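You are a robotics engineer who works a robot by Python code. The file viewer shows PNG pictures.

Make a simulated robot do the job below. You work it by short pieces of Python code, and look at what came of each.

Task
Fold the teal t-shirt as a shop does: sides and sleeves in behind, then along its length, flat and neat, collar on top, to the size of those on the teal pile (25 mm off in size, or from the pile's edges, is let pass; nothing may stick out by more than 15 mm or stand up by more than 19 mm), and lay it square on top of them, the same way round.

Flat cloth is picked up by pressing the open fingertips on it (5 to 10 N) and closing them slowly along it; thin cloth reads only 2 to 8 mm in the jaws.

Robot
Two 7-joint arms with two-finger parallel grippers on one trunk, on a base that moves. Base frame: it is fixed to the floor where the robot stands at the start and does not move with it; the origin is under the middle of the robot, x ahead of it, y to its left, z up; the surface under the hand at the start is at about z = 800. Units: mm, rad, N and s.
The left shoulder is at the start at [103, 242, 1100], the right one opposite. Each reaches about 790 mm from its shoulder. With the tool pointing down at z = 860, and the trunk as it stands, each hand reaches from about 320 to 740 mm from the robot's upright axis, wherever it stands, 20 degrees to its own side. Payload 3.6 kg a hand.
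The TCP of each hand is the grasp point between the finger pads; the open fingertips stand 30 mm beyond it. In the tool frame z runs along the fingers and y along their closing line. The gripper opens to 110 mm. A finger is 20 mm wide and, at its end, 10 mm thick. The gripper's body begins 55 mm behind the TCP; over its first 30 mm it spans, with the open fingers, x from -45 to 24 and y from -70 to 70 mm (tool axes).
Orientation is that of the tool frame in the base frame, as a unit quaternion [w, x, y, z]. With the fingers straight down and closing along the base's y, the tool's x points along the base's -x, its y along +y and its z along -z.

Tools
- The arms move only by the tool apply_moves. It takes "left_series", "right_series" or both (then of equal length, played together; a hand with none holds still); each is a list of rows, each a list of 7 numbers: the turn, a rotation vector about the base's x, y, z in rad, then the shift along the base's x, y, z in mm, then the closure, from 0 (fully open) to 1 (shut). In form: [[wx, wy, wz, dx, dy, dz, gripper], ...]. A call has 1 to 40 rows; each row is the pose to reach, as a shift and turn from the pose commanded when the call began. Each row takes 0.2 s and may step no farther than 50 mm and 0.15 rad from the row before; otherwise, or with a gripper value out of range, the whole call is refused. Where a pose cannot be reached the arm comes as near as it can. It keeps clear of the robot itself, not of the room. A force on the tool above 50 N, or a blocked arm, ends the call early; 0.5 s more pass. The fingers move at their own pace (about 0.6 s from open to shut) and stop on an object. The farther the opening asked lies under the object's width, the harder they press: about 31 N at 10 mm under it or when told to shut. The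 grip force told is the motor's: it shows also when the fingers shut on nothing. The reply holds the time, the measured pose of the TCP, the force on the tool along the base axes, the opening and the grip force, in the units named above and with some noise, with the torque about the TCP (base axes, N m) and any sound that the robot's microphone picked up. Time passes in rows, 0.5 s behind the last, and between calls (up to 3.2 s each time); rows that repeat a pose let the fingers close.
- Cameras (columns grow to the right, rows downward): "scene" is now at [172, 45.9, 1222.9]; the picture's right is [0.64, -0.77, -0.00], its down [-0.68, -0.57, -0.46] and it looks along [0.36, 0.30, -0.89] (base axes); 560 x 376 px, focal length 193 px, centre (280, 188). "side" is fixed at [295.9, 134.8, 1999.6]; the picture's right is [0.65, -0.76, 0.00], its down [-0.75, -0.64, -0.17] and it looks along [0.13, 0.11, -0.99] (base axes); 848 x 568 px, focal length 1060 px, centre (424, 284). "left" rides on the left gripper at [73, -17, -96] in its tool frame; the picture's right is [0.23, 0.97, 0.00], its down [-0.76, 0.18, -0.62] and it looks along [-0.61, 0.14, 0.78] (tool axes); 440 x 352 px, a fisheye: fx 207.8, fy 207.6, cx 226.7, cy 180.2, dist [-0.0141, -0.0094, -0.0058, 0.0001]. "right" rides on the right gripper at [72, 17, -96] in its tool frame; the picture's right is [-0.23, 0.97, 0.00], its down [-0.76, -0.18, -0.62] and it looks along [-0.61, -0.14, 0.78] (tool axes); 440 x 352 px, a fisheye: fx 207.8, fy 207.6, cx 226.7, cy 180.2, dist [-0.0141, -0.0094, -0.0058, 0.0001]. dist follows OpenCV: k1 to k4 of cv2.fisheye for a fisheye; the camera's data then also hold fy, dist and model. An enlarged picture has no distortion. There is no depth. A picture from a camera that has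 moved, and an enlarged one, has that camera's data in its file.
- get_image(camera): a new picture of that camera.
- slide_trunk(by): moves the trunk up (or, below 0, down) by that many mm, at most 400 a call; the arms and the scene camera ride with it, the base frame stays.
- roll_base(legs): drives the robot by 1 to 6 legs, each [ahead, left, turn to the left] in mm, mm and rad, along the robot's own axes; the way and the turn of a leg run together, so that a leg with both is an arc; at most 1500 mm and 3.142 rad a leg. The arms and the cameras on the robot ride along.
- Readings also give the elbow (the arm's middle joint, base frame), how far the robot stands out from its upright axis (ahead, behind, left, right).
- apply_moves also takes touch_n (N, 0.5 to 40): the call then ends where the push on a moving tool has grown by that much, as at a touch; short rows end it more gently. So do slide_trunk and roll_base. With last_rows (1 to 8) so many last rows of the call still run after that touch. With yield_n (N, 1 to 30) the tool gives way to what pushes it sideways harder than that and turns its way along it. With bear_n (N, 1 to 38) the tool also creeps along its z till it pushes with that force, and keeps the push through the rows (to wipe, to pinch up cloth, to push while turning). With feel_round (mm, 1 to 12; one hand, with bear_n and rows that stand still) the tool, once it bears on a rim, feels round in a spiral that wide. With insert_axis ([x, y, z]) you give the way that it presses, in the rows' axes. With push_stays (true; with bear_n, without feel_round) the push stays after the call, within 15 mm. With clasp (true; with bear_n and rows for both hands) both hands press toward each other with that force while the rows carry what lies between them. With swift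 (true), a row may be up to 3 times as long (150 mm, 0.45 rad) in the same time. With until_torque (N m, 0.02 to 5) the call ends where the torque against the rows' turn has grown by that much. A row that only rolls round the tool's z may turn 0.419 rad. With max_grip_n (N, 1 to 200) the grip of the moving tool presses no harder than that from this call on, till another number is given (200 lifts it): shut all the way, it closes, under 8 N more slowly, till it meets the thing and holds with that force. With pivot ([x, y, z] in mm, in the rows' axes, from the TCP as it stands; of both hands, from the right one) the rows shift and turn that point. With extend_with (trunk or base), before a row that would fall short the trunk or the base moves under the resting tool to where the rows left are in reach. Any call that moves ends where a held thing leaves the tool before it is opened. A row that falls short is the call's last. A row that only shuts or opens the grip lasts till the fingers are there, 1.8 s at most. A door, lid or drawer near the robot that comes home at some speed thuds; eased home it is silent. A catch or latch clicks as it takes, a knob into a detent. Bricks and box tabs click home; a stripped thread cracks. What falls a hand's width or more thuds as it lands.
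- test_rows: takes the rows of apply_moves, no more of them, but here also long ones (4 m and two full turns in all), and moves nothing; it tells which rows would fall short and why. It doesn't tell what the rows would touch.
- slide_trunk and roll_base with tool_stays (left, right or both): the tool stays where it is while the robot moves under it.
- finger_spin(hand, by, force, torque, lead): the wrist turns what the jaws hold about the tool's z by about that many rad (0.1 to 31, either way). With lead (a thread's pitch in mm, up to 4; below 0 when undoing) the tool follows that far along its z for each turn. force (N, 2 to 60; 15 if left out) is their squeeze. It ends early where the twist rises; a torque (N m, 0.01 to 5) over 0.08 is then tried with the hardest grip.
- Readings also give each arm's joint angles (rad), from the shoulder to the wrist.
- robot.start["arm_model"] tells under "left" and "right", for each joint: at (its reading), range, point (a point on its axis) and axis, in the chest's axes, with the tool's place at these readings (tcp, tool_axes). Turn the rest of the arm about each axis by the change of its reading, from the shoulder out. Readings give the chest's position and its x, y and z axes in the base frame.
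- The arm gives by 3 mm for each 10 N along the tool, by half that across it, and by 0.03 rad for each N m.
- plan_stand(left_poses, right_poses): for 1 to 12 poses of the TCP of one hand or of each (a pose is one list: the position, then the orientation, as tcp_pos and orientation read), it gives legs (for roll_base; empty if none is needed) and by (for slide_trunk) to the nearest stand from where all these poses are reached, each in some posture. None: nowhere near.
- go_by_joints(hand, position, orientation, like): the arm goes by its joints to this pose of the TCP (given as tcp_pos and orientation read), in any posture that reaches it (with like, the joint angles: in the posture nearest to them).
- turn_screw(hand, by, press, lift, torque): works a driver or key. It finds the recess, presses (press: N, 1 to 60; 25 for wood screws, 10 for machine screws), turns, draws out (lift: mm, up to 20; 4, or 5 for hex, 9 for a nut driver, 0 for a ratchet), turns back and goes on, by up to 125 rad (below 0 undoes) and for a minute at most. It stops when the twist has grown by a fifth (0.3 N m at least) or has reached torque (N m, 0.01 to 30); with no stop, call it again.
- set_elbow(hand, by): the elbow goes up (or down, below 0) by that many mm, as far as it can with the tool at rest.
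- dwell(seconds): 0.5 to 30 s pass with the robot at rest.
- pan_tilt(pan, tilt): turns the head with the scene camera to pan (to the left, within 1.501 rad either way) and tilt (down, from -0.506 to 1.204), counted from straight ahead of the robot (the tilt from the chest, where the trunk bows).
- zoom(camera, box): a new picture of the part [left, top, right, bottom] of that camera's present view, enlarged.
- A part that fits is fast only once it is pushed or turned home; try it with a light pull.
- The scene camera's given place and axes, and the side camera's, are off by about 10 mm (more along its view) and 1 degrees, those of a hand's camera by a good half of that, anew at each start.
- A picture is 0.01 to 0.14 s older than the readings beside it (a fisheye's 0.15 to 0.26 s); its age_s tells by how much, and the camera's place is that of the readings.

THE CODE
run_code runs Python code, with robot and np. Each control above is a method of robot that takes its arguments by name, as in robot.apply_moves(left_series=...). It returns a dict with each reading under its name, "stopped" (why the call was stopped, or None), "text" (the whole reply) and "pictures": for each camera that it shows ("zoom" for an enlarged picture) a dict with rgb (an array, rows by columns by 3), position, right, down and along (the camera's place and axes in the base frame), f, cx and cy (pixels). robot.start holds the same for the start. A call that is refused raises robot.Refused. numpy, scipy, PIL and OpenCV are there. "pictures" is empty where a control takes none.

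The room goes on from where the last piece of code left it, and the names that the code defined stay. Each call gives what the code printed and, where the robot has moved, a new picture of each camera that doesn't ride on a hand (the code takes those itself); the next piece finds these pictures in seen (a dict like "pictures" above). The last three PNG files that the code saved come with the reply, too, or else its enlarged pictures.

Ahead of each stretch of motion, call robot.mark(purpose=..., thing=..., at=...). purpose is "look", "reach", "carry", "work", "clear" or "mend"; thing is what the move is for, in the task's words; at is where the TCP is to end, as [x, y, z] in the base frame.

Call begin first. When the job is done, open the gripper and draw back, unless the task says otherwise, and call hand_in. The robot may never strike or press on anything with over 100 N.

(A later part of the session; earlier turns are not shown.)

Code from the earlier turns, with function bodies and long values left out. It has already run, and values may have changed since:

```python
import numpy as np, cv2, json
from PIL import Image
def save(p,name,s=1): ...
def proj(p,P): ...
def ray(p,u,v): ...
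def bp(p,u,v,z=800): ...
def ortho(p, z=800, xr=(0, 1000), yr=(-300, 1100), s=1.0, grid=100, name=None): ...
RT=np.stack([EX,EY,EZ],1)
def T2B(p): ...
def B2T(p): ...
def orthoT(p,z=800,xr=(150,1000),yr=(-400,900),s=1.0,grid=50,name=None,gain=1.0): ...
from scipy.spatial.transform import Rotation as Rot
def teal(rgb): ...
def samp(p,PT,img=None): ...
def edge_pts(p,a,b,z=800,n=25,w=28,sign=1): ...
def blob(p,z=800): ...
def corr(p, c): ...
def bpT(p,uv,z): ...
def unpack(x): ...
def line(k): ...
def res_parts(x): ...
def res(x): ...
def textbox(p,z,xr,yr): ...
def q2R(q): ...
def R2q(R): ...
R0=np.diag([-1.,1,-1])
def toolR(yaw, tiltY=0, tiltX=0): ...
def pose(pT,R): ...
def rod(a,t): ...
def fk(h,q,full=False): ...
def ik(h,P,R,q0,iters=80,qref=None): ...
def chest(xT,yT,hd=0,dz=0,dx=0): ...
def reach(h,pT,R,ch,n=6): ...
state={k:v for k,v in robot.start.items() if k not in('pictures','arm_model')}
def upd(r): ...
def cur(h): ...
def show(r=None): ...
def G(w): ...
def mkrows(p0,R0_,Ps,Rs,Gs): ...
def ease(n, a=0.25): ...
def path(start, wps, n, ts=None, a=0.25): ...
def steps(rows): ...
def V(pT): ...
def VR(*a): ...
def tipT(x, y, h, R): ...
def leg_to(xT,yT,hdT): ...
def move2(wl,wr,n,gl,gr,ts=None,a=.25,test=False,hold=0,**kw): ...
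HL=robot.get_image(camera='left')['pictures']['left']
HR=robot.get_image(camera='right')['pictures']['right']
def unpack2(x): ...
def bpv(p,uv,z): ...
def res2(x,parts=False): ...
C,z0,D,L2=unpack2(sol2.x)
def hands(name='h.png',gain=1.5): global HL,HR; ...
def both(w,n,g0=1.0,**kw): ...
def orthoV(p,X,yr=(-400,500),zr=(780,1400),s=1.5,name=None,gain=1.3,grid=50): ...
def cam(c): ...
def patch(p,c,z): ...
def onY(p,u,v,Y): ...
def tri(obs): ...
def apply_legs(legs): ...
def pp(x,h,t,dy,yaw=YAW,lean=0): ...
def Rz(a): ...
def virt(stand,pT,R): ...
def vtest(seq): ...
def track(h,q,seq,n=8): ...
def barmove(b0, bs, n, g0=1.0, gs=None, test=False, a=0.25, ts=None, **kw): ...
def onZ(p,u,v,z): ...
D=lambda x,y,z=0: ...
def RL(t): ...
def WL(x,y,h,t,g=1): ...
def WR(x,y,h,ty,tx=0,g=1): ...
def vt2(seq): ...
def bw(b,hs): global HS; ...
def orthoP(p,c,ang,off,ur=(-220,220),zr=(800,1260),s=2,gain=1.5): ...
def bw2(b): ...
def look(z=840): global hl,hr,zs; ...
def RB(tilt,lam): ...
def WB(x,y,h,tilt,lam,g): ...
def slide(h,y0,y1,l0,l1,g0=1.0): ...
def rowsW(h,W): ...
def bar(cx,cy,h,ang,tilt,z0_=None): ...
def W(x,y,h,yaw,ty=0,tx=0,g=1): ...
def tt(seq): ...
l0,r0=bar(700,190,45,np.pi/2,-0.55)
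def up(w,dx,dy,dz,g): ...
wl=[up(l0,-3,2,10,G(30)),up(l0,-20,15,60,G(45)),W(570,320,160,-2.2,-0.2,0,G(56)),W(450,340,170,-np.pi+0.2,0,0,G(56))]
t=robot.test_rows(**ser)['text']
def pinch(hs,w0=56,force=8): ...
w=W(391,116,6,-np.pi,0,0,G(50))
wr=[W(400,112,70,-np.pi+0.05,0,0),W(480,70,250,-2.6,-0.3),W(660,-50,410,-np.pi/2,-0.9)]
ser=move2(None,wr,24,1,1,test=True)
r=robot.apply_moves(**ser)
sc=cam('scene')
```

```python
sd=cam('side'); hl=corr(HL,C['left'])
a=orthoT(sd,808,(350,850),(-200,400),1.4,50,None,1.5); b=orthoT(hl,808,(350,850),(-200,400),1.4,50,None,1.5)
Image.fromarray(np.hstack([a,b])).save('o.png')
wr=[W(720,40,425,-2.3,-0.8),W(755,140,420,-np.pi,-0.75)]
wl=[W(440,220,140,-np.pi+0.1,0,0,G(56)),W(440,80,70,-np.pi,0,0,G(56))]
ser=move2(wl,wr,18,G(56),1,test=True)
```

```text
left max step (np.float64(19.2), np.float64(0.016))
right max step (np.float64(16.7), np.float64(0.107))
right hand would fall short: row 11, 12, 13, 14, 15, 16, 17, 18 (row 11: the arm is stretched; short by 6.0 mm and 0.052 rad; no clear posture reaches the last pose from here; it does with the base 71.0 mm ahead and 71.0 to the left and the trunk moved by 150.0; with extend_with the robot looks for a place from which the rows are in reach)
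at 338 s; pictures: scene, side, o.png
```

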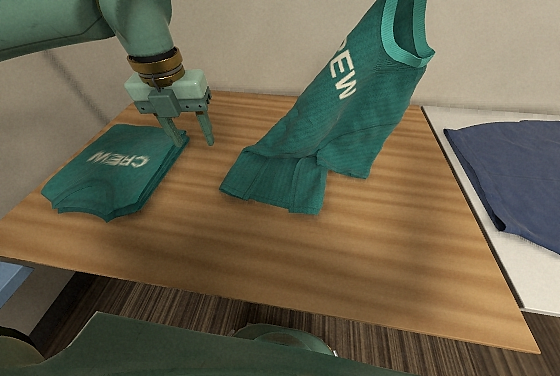

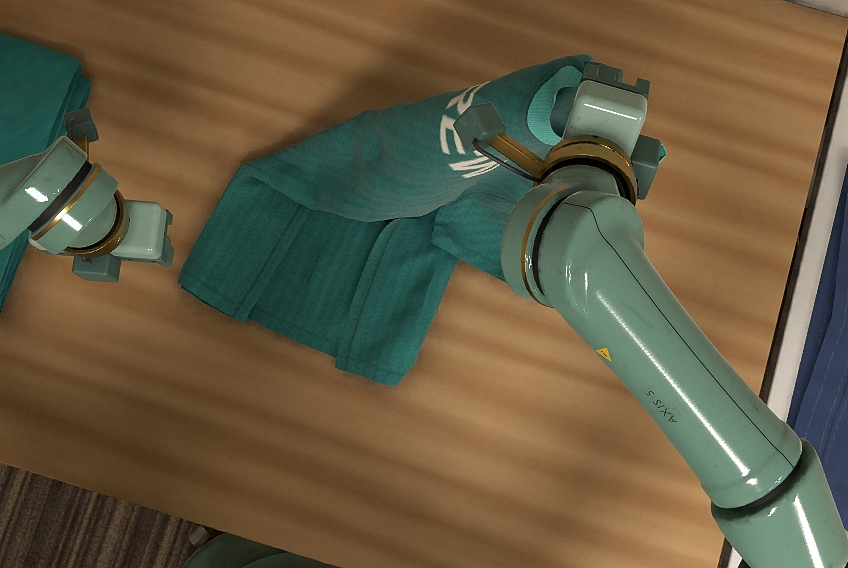

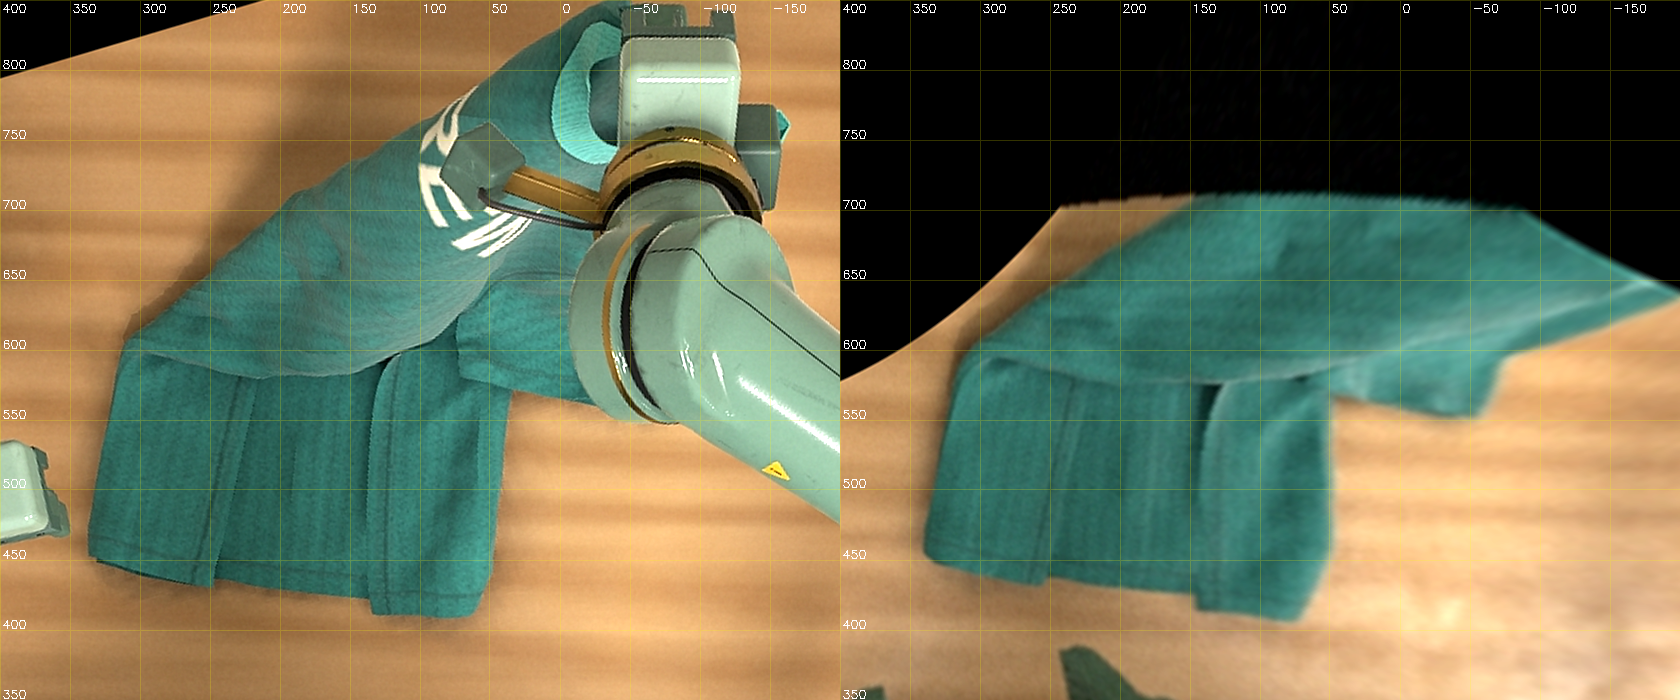

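```python
def Rd(yaw,tilt,az):
    # fingers lean by tilt toward azimuth az (table frame), after a yaw about the vertical
    ax=np.array([np.sin(az),-np.cos(az),0])
    return RT@Rot.from_rotvec(ax*tilt).as_matrix()@Rz(yaw)@R0
def WD(x,y,h,yaw,tilt,az,g=1): R=Rd(yaw,tilt,az); return (tipT(x,y,h,R),R,g)
print(np.round(RT.T@Rd(0,0.9,0)[:,2],2),np.round(RT.T@Rd(0,0.9,1.57)[:,2],2))
for e in [(750,140,400,-np.pi,1.1,0.4),(730,130,380,-np.pi,1.0,0.4),(710,120,370,-np.pi,1.0,0.4)]:
    wr=[WD(705,30,410,-2.3,0.95,0.2),WD(*e)]
    print(e); ser=move2(wl,wr,18,G(56),1,test=True)
```

```text
[ 0.78  0.   -0.62] [ 0.    0.78 -0.62]
(750, 140, 400, -3.141592653589793, 1.1, 0.4)
left max step (np.float64(19.2), np.float64(0.016))
right max step (np.float64(14.7), np.float64(0.121))
every row is in reach
(730, 130, 380, -3.141592653589793, 1.0, 0.4)
left max step (np.float64(19.2), np.float64(0.016))
right max step (np.float64(13.6), np.float64(0.12))
every row is in reach
(710, 120, 370, -3.141592653589793, 1.0, 0.4)
left max step (np.float64(19.2), np.float64(0.016))
right max step (np.float64(13.0), np.float64(0.12))
every row is in reach
at 338 s; pictures: scene, side
```

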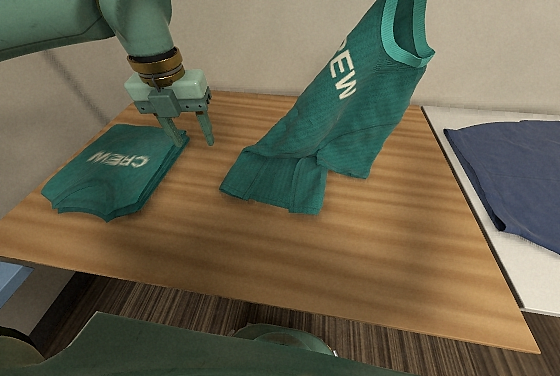

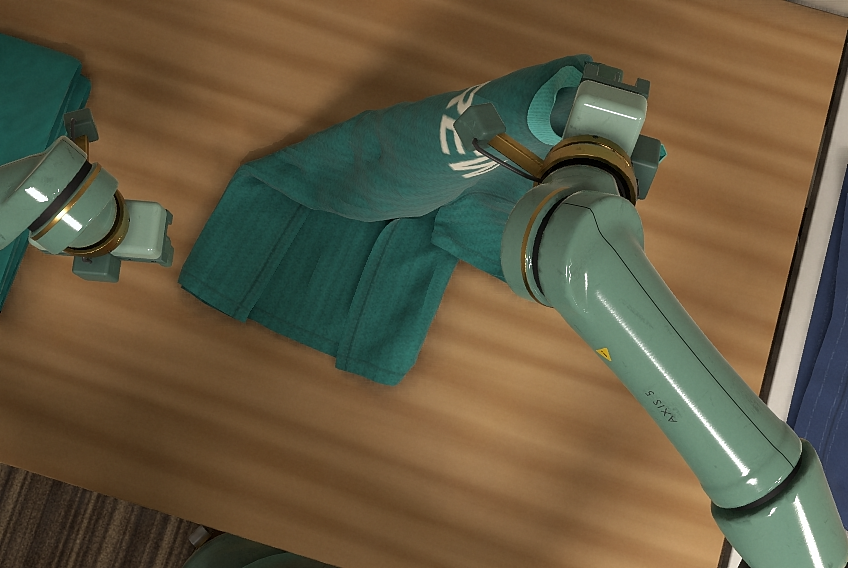

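```python
wr=[WD(705,30,445,-2.3,1.05,0.2),WD(750,140,470,-np.pi,1.25,0.4)]
wl=[W(440,220,140,-np.pi+0.1,0,0,G(56)),W(436,88,70,-np.pi,0,0,G(56))]
ser=move2(wl,wr,18,G(56),1,test=True)
t=robot.test_rows(**ser)['text']
if 'every row' in t:
    robot.mark(purpose='reach',thing='hem corner of the teal t-shirt, with the collar held out beyond it',at=T2B(wl[-1][0]).tolist())
    r=robot.apply_moves(**ser); show(r); hands()
    sc=cam('scene'); save(np.clip(sc['rgb']*1.3,0,255),'b.png',2.5)
    hl=corr(HL,C['left']); orthoT(hl,808,(350,530),(0,200),4,25,'o.png',1.5)
```

```text
left max step (np.float64(18.8), np.float64(0.015))
right max step (np.float64(14.6), np.float64(0.125))
every row is in reach
stopped: None
left T [435.9  87.8 901.6] z-axis [ 0. -0. -1.] y-axis [-0.01 -1.    0.  ] F(T) [-0.2  0.3  0.2] w 54.2 gf 0.0 q [1.86, 0.17, -1.66, 1.7, -2.09, 1.79, 0.96]
right T [ 723.6  128.8 1281.2] z-axis [ 0.87  0.38 -0.31] y-axis [ 0.25 -0.89 -0.37] F(T) [-0.9 -0.7 -0.7] w 3.1 gf 24.2 q [2.09, 0.04, -1.15, 0.89, -2.5, 1.12, 0.63]
base [-59.5, 89.8, 0.408] chest [14.6, 120.9, 1104.9] t 341.8
at 343 s; pictures: scene, side, h.png, b.png, o.png
```

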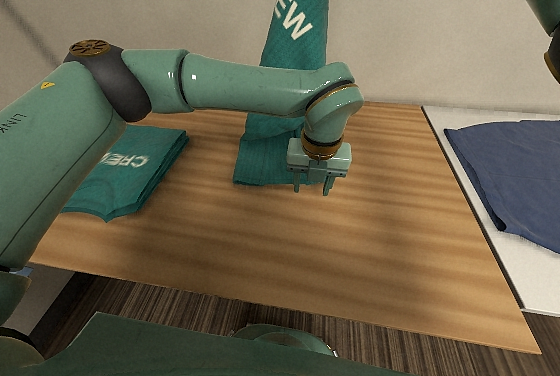

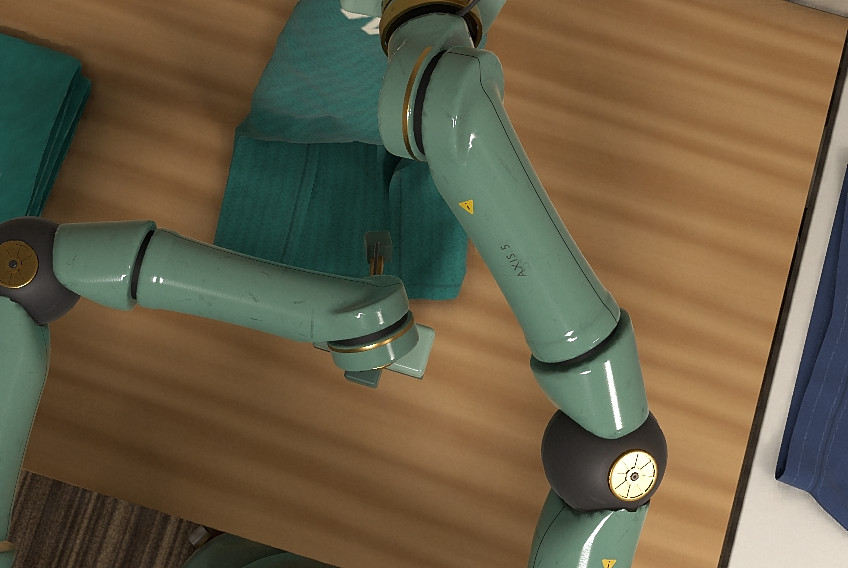

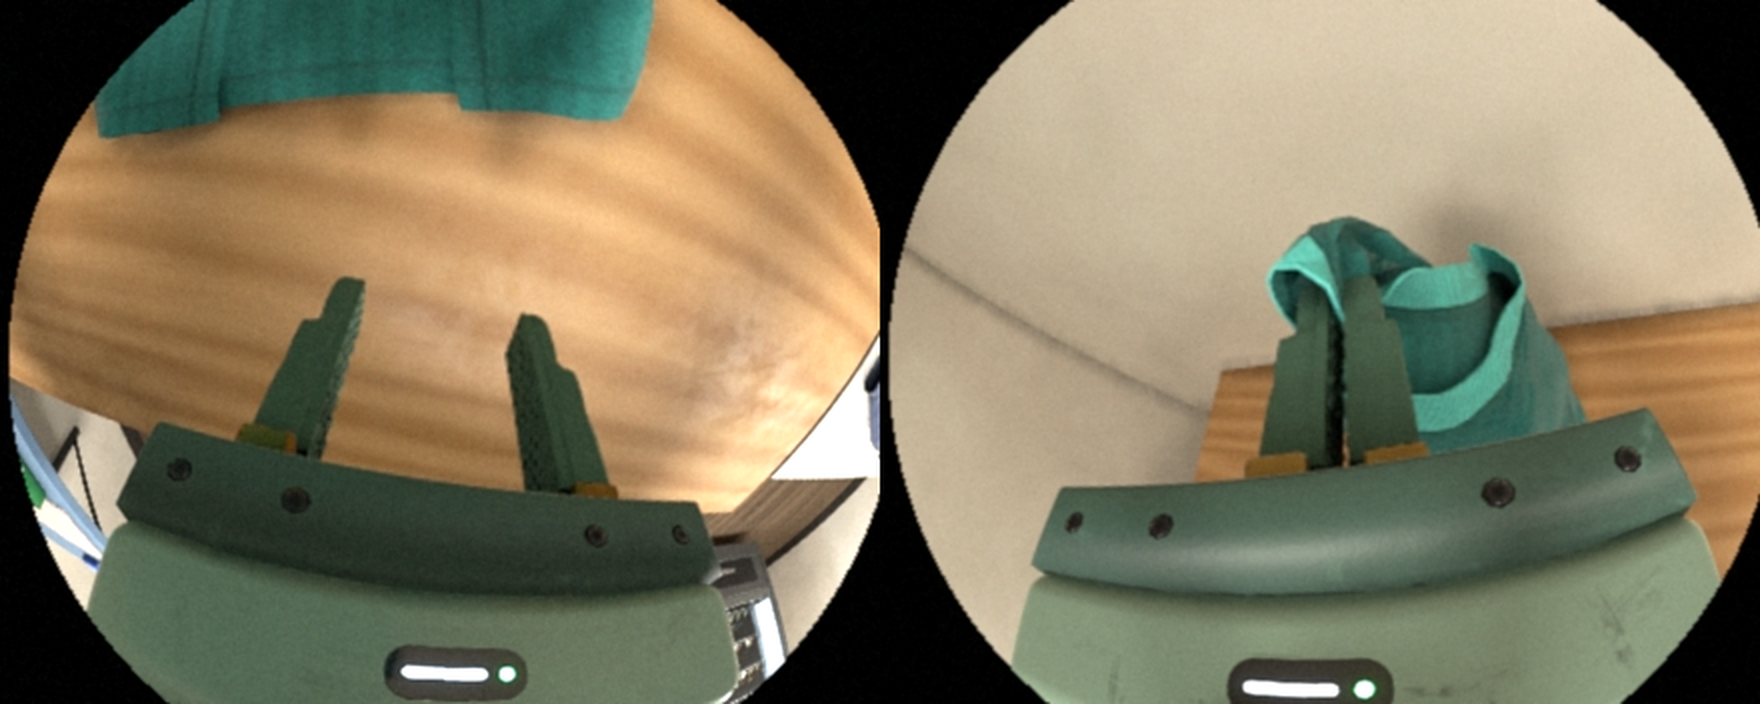

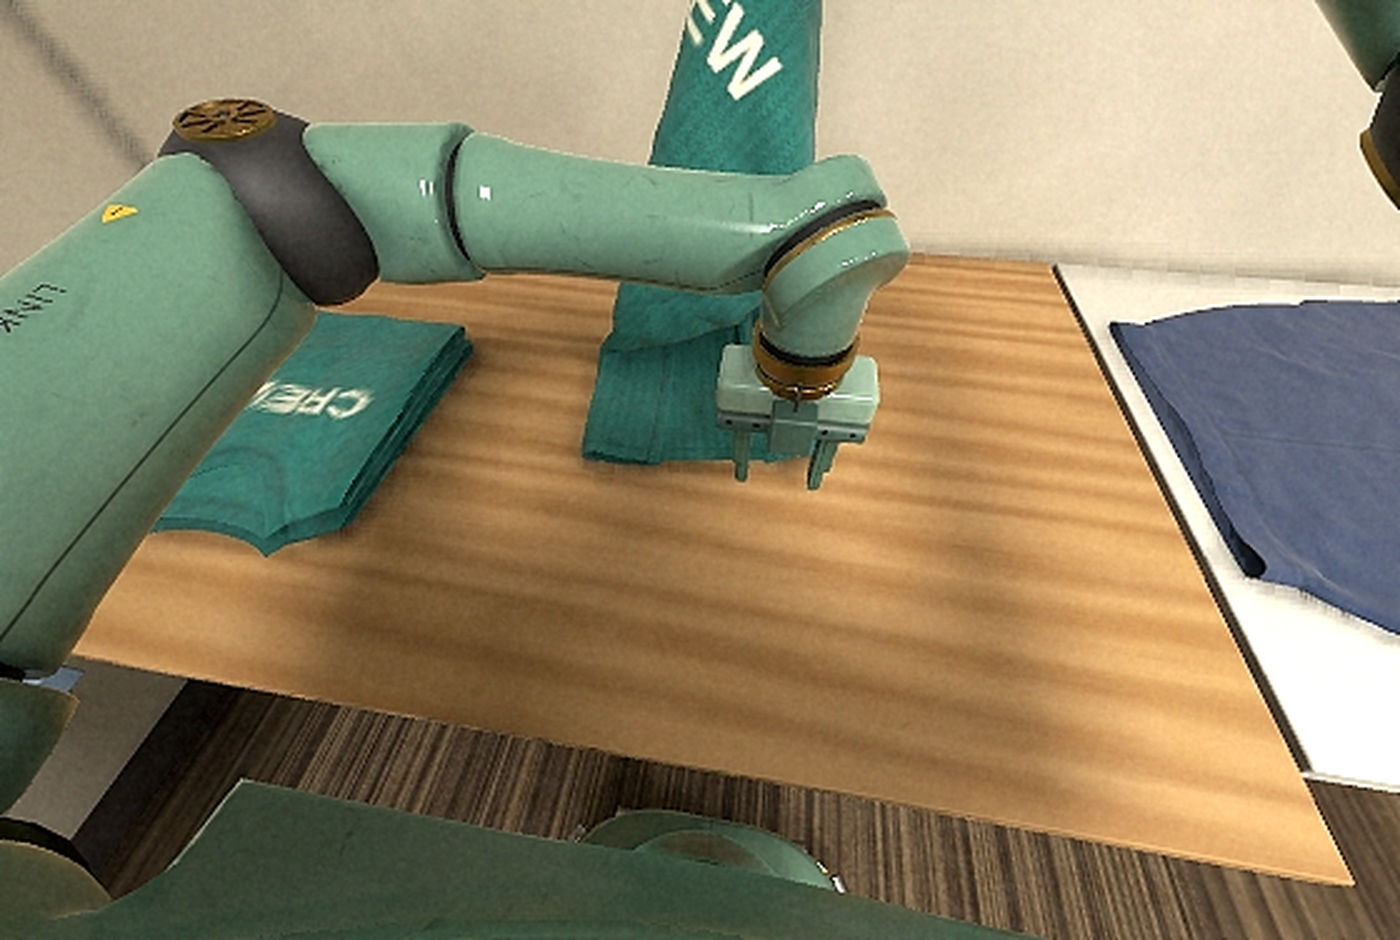

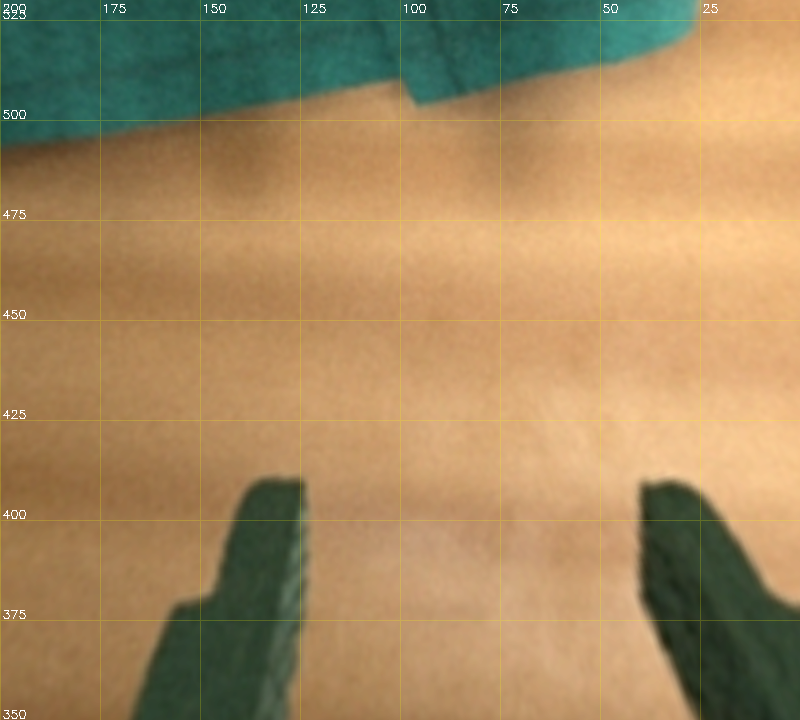

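```python
wr=[WD(650,50,465,-np.pi,1.15,0.3),WD(520,80,455,-np.pi,1.0,0.45),WD(475,200,450,-np.pi,1.05,0.75),WD(540,320,450,-np.pi,1.2,0.85)]
wl=[W(430,250,110,-np.pi+0.1,0,0,G(56)),W(420,420,130,-np.pi+0.3,0,0,G(56)),W(420,500,130,-np.pi+0.4,0,0,G(56)),W(420,510,130,-np.pi+0.4,0,0,G(56))]
ser=move2(wl,wr,24,G(56),1,ts=[0,.25,.5,.75,1],test=True)
wr2=wr+[WD(640,320,445,-np.pi-0.2,1.25,0.75),WD(745,200,430,-np.pi-0.3,1.25,0.5)]
print(robot.test_rows(**rowsW('right',wr2))['text'])
```

```text
left max step (np.float64(38.9), np.float64(0.041))
right max step (np.float64(30.0), np.float64(0.061))
every row is in reach
every row is in reach
at 343 s; pictures: scene, side
```

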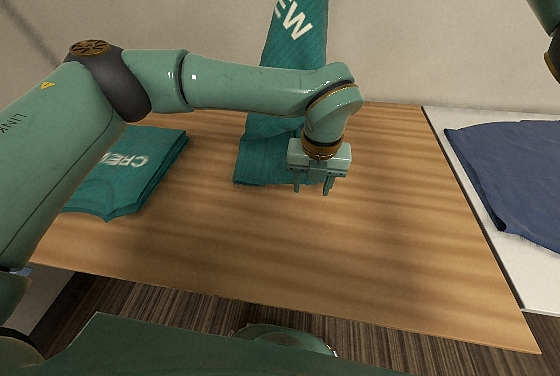

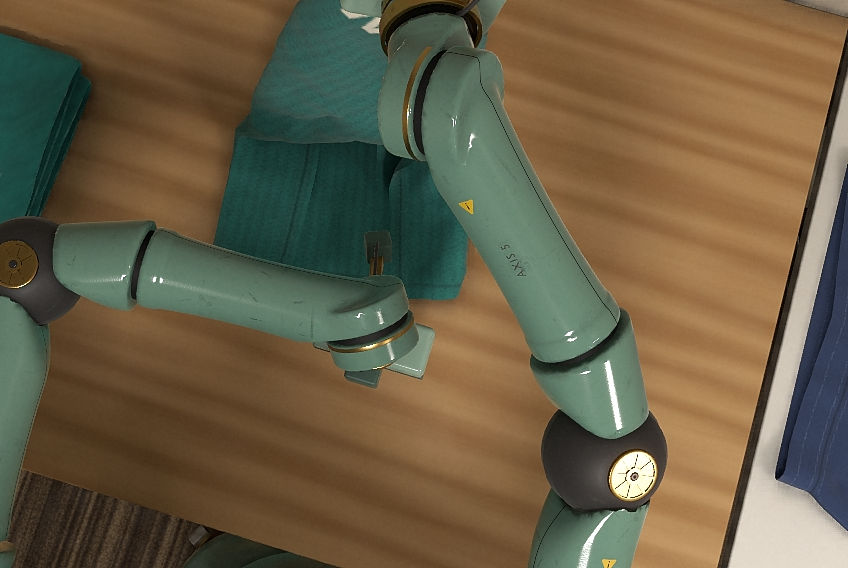

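```python
wr=[WD(650,50,455,-np.pi,1.15,0.3),WD(520,80,435,-np.pi,1.0,0.45),WD(475,200,425,-np.pi,1.05,0.75),WD(540,325,425,-np.pi,1.2,0.85)]
ser=move2(wl,wr,26,G(56),1,ts=[0,.25,.5,.75,1],test=True)
robot.mark(purpose='mend',thing='teal t-shirt: take the half twist out of its upper half',at=T2B(wr[-1][0]).tolist())
r=robot.apply_moves(**ser); show(r); hands()
sc=cam('scene'); save(np.clip(sc['rgb']*1.3,0,255),'b.png',2.5)
```

```text
left max step (np.float64(36.0), np.float64(0.037))
right max step (np.float64(27.9), np.float64(0.056))
every row is in reach
stopped: None
left T [420.4 510.1 960.8] z-axis [-0.  0. -1.] y-axis [ 0.39 -0.92 -0.  ] F(T) [-0.2 -0.   0.3] w 54.2 gf 0.1 q [2.11, 1.36, -1.76, 1.97, -2.15, 2.04, 0.32]
right T [ 521.2  304.6 1236.2] z-axis [ 0.62  0.7  -0.37] y-axis [ 0.31 -0.65 -0.7 ] F(T) [-0.8 -0.1 -0.5] w 3.1 gf 23.5 q [2.01, -0.07, -1.13, 1.44, -2.56, 1.3, 1.25]
base [-59.5, 89.8, 0.408] chest [13.9, 121.1, 1106.2] t 348.5
at 349 s; pictures: scene, side, h.png, b.png
```

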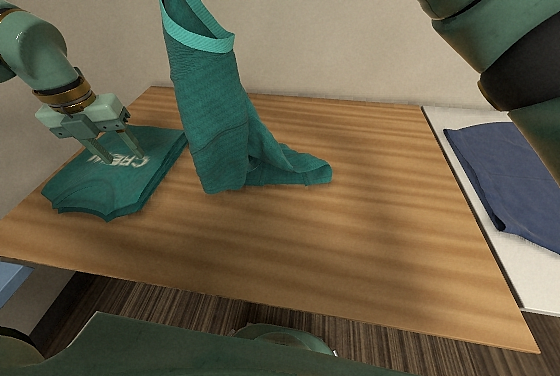

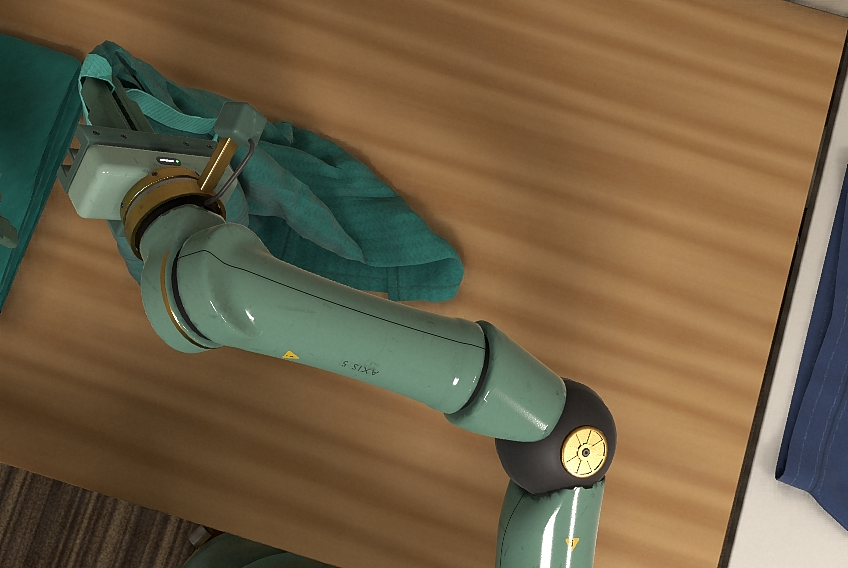

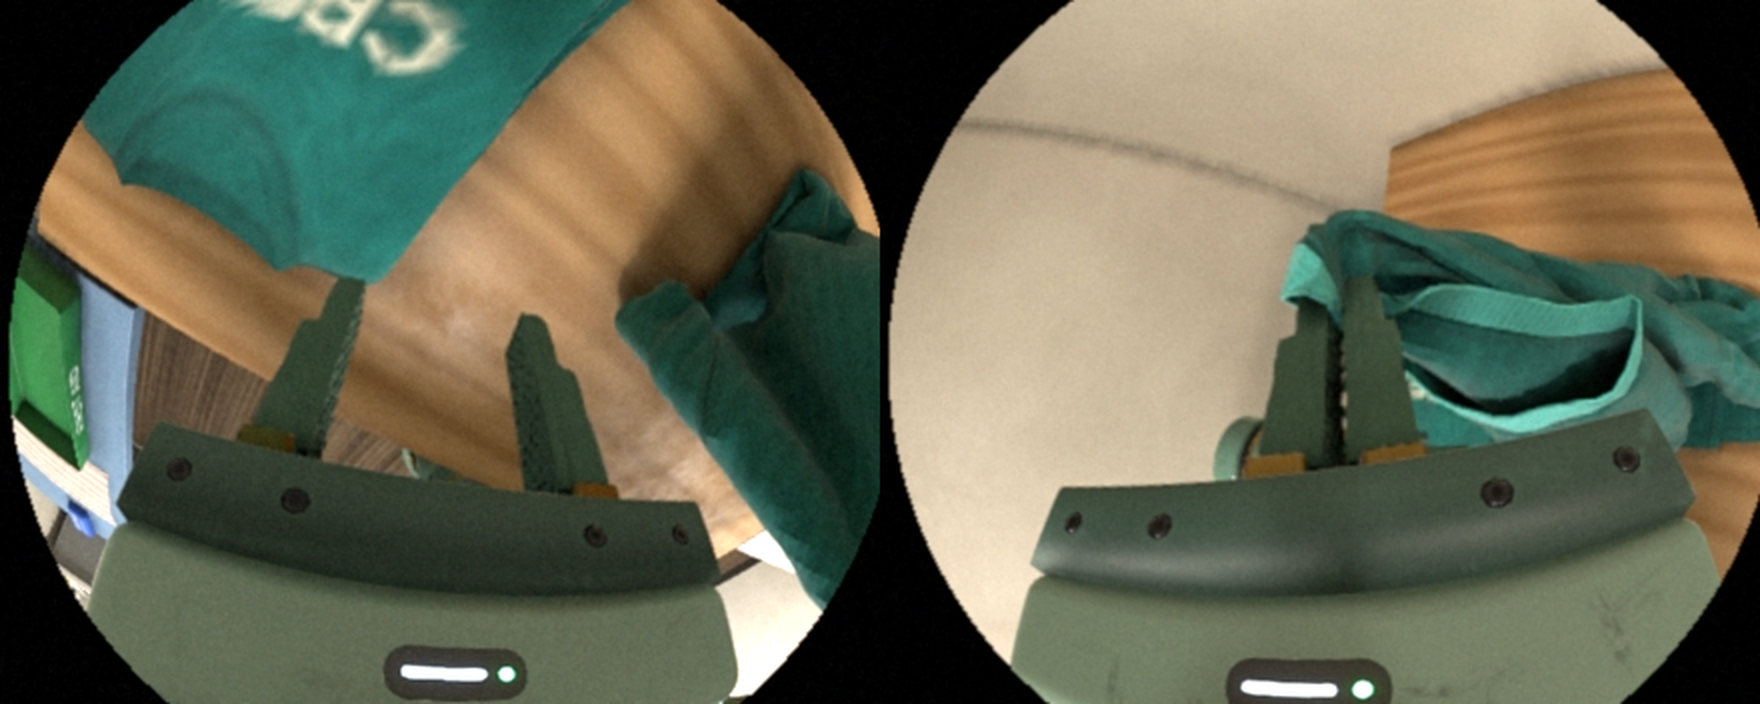

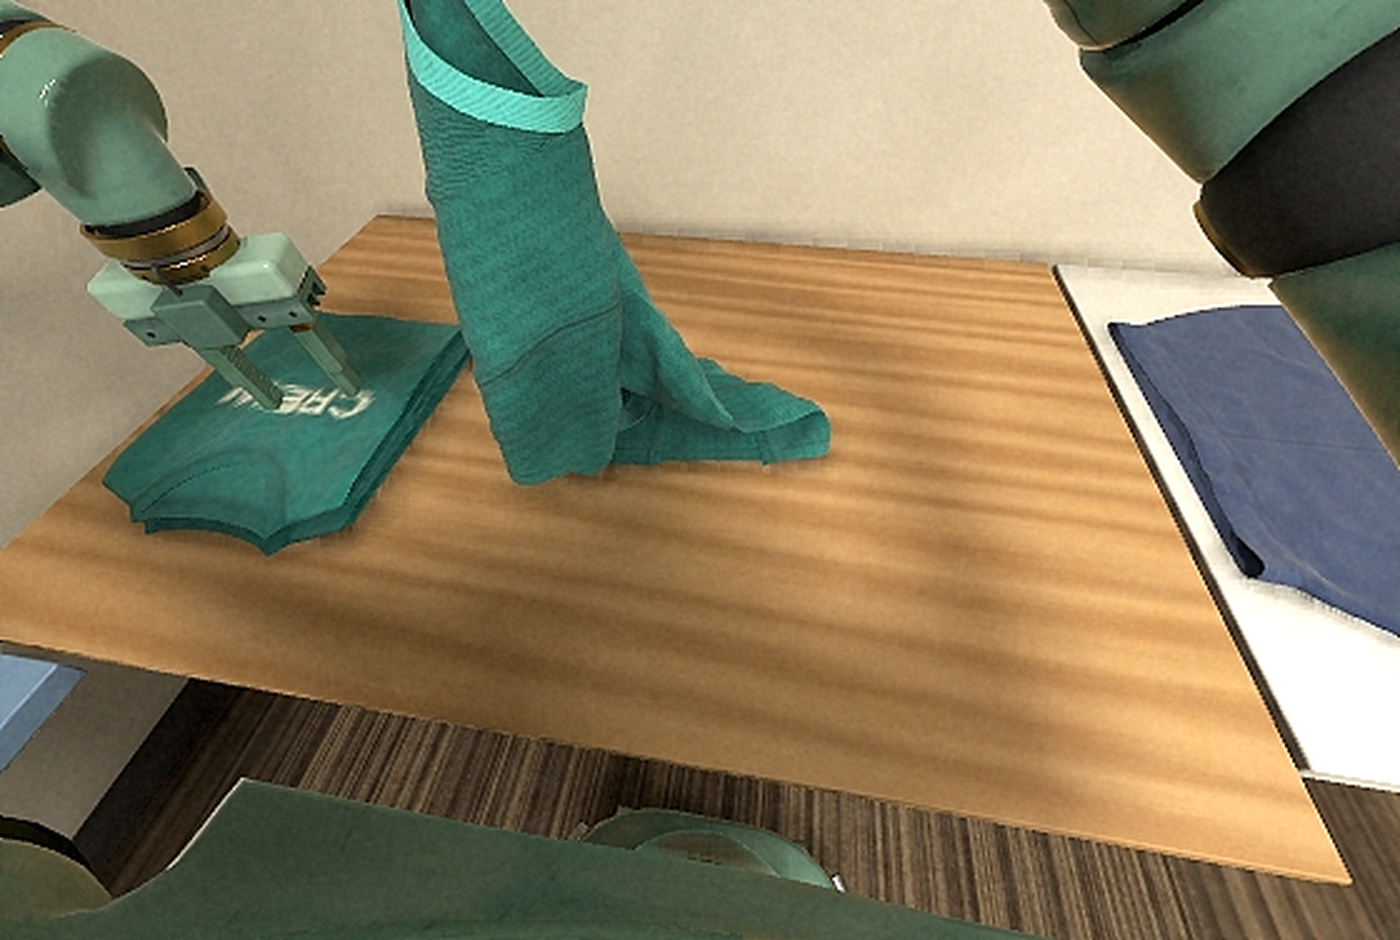

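```python
wr=[WD(640,335,445,-np.pi-0.35,1.25,0.75),WD(735,235,440,-np.pi-0.7,1.25,0.55)]
ser=move2(None,wr,14,G(56),1,test=True)
t=robot.test_rows(**ser)['text']
if 'every row' in t:
    r=robot.apply_moves(**ser); show(r); hands()
    sc=cam('scene'); save(np.clip(sc['rgb']*1.3,0,255),'b.png',2.5)
    sd=cam('side'); orthoT(sd,808,(400,800),(-100,400),2,25,'o.png',1.5)
```

```text
right max step (np.float64(21.6), np.float64(0.061))
every row is in reach
stopped: None
left T [420.4 510.3 960.7] z-axis [-0.  0. -1.] y-axis [ 0.39 -0.92 -0.01] F(T) [0.  0.1 0.1] w 54.2 gf 0.1 q [2.11, 1.36, -1.76, 1.96, -2.15, 2.03, 0.32]
right T [ 711.2  220.  1251.4] z-axis [ 0.81  0.5  -0.31] y-axis [-0.09 -0.42 -0.9 ] F(T) [-0.8 -0.3 -0.5] w 3.1 gf 24.0 q [2.05, -0.14, -1.15, 0.72, -2.4, 0.96, 1.43]
base [-59.6, 89.8, 0.408] chest [12.9, 121.0, 1108.1] t 353.7
at 354 s; pictures: scene, side, h.png, b.png, o.png
```

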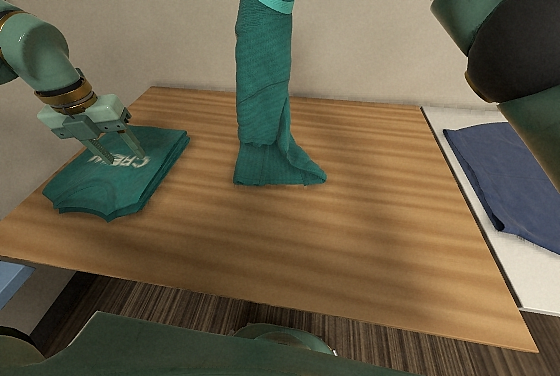

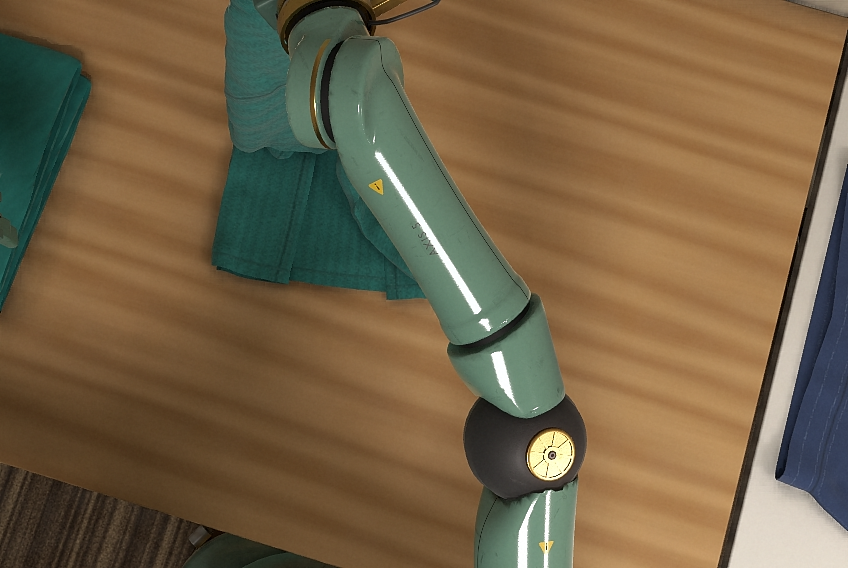

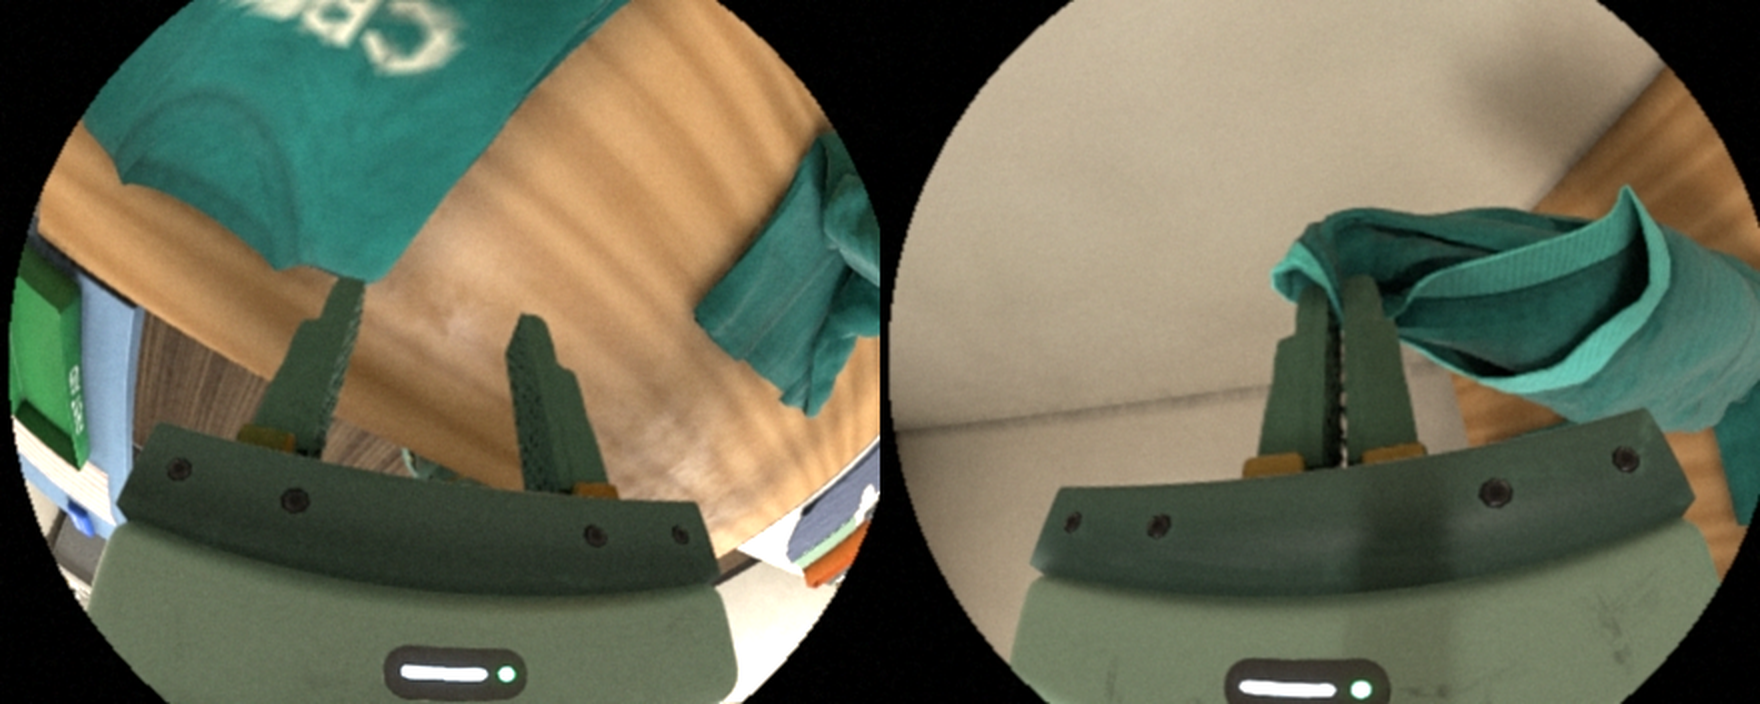

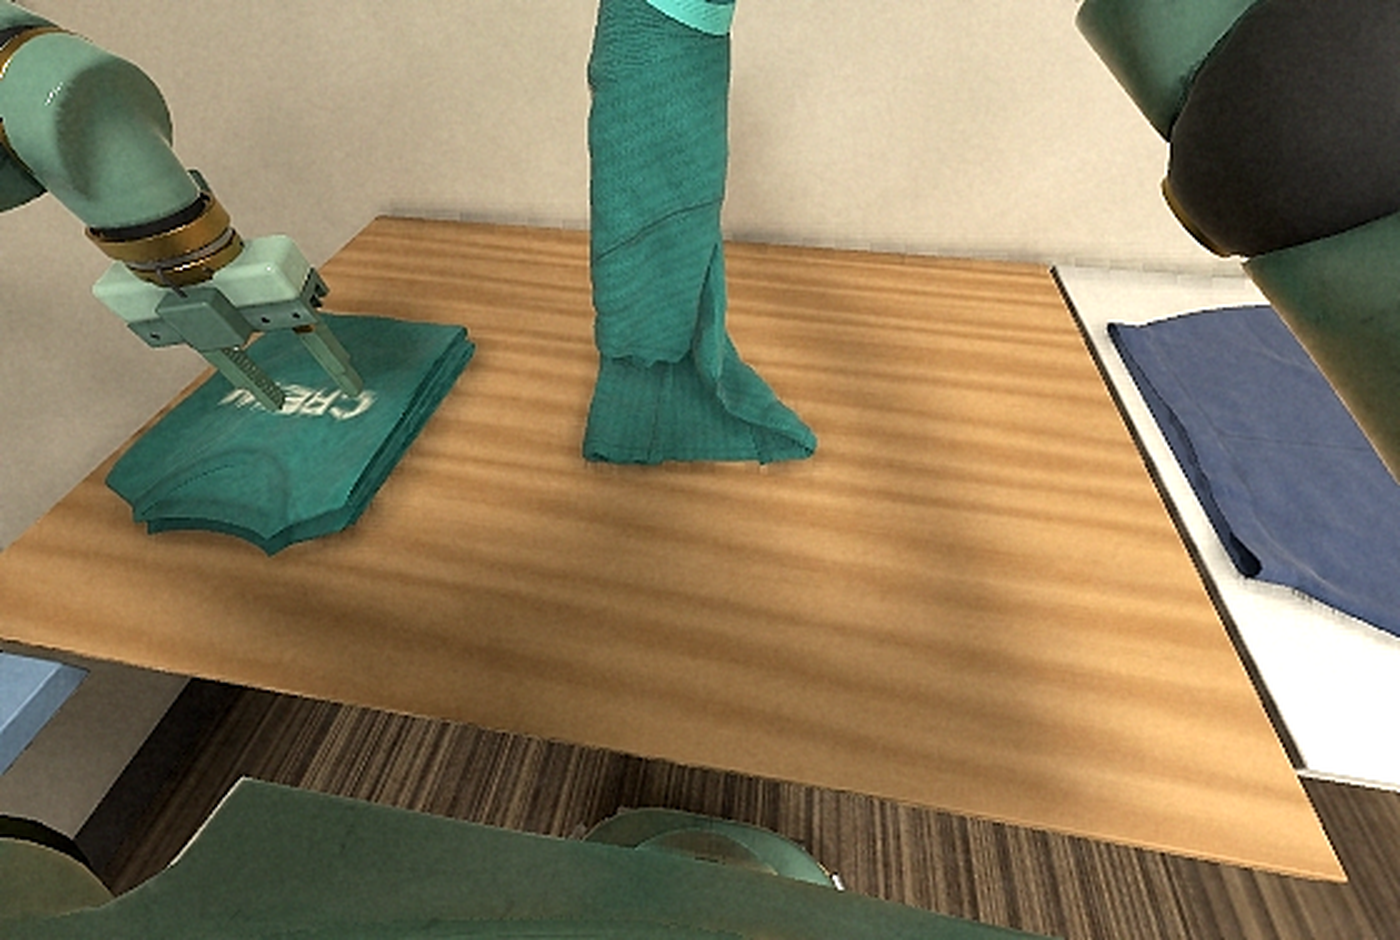

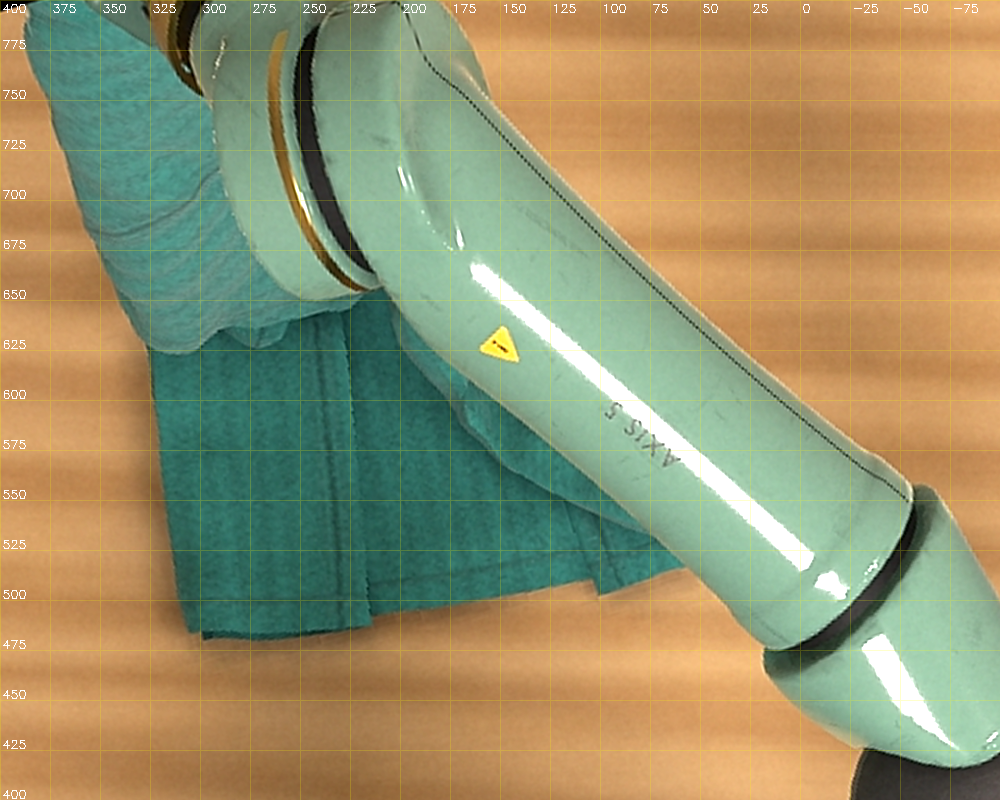

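```python
zs=corr(robot.zoom(camera='scene',box=[220,110,350,200])['pictures']['zoom'],C['scene'])
save(np.clip(zs['rgb']*1.5,0,255),'z.png',2)
orthoT(zs,808,(450,750),(-20,350),2.5,25,'o.png',1.5)
print(state['right_elbow'],B2T(state['right_elbow']))
wl=[W(450,300,130,-np.pi+0.25,0,0,G(56)),W(510,110,80,-np.pi+0.15,0,0,G(56)),W(535,62,45,-np.pi+0.15,0,0,G(56))]
ser=move2(wl,None,16,G(56),1,test=True)
```

```text
[366.0, 89.0, 1192.1] [ 371.3549253  -63.027926  1192.1      ]
left max step (np.float64(37.7), np.float64(0.026))
every row is in reach
at 354 s; pictures: scene, side, z.png, o.png
```

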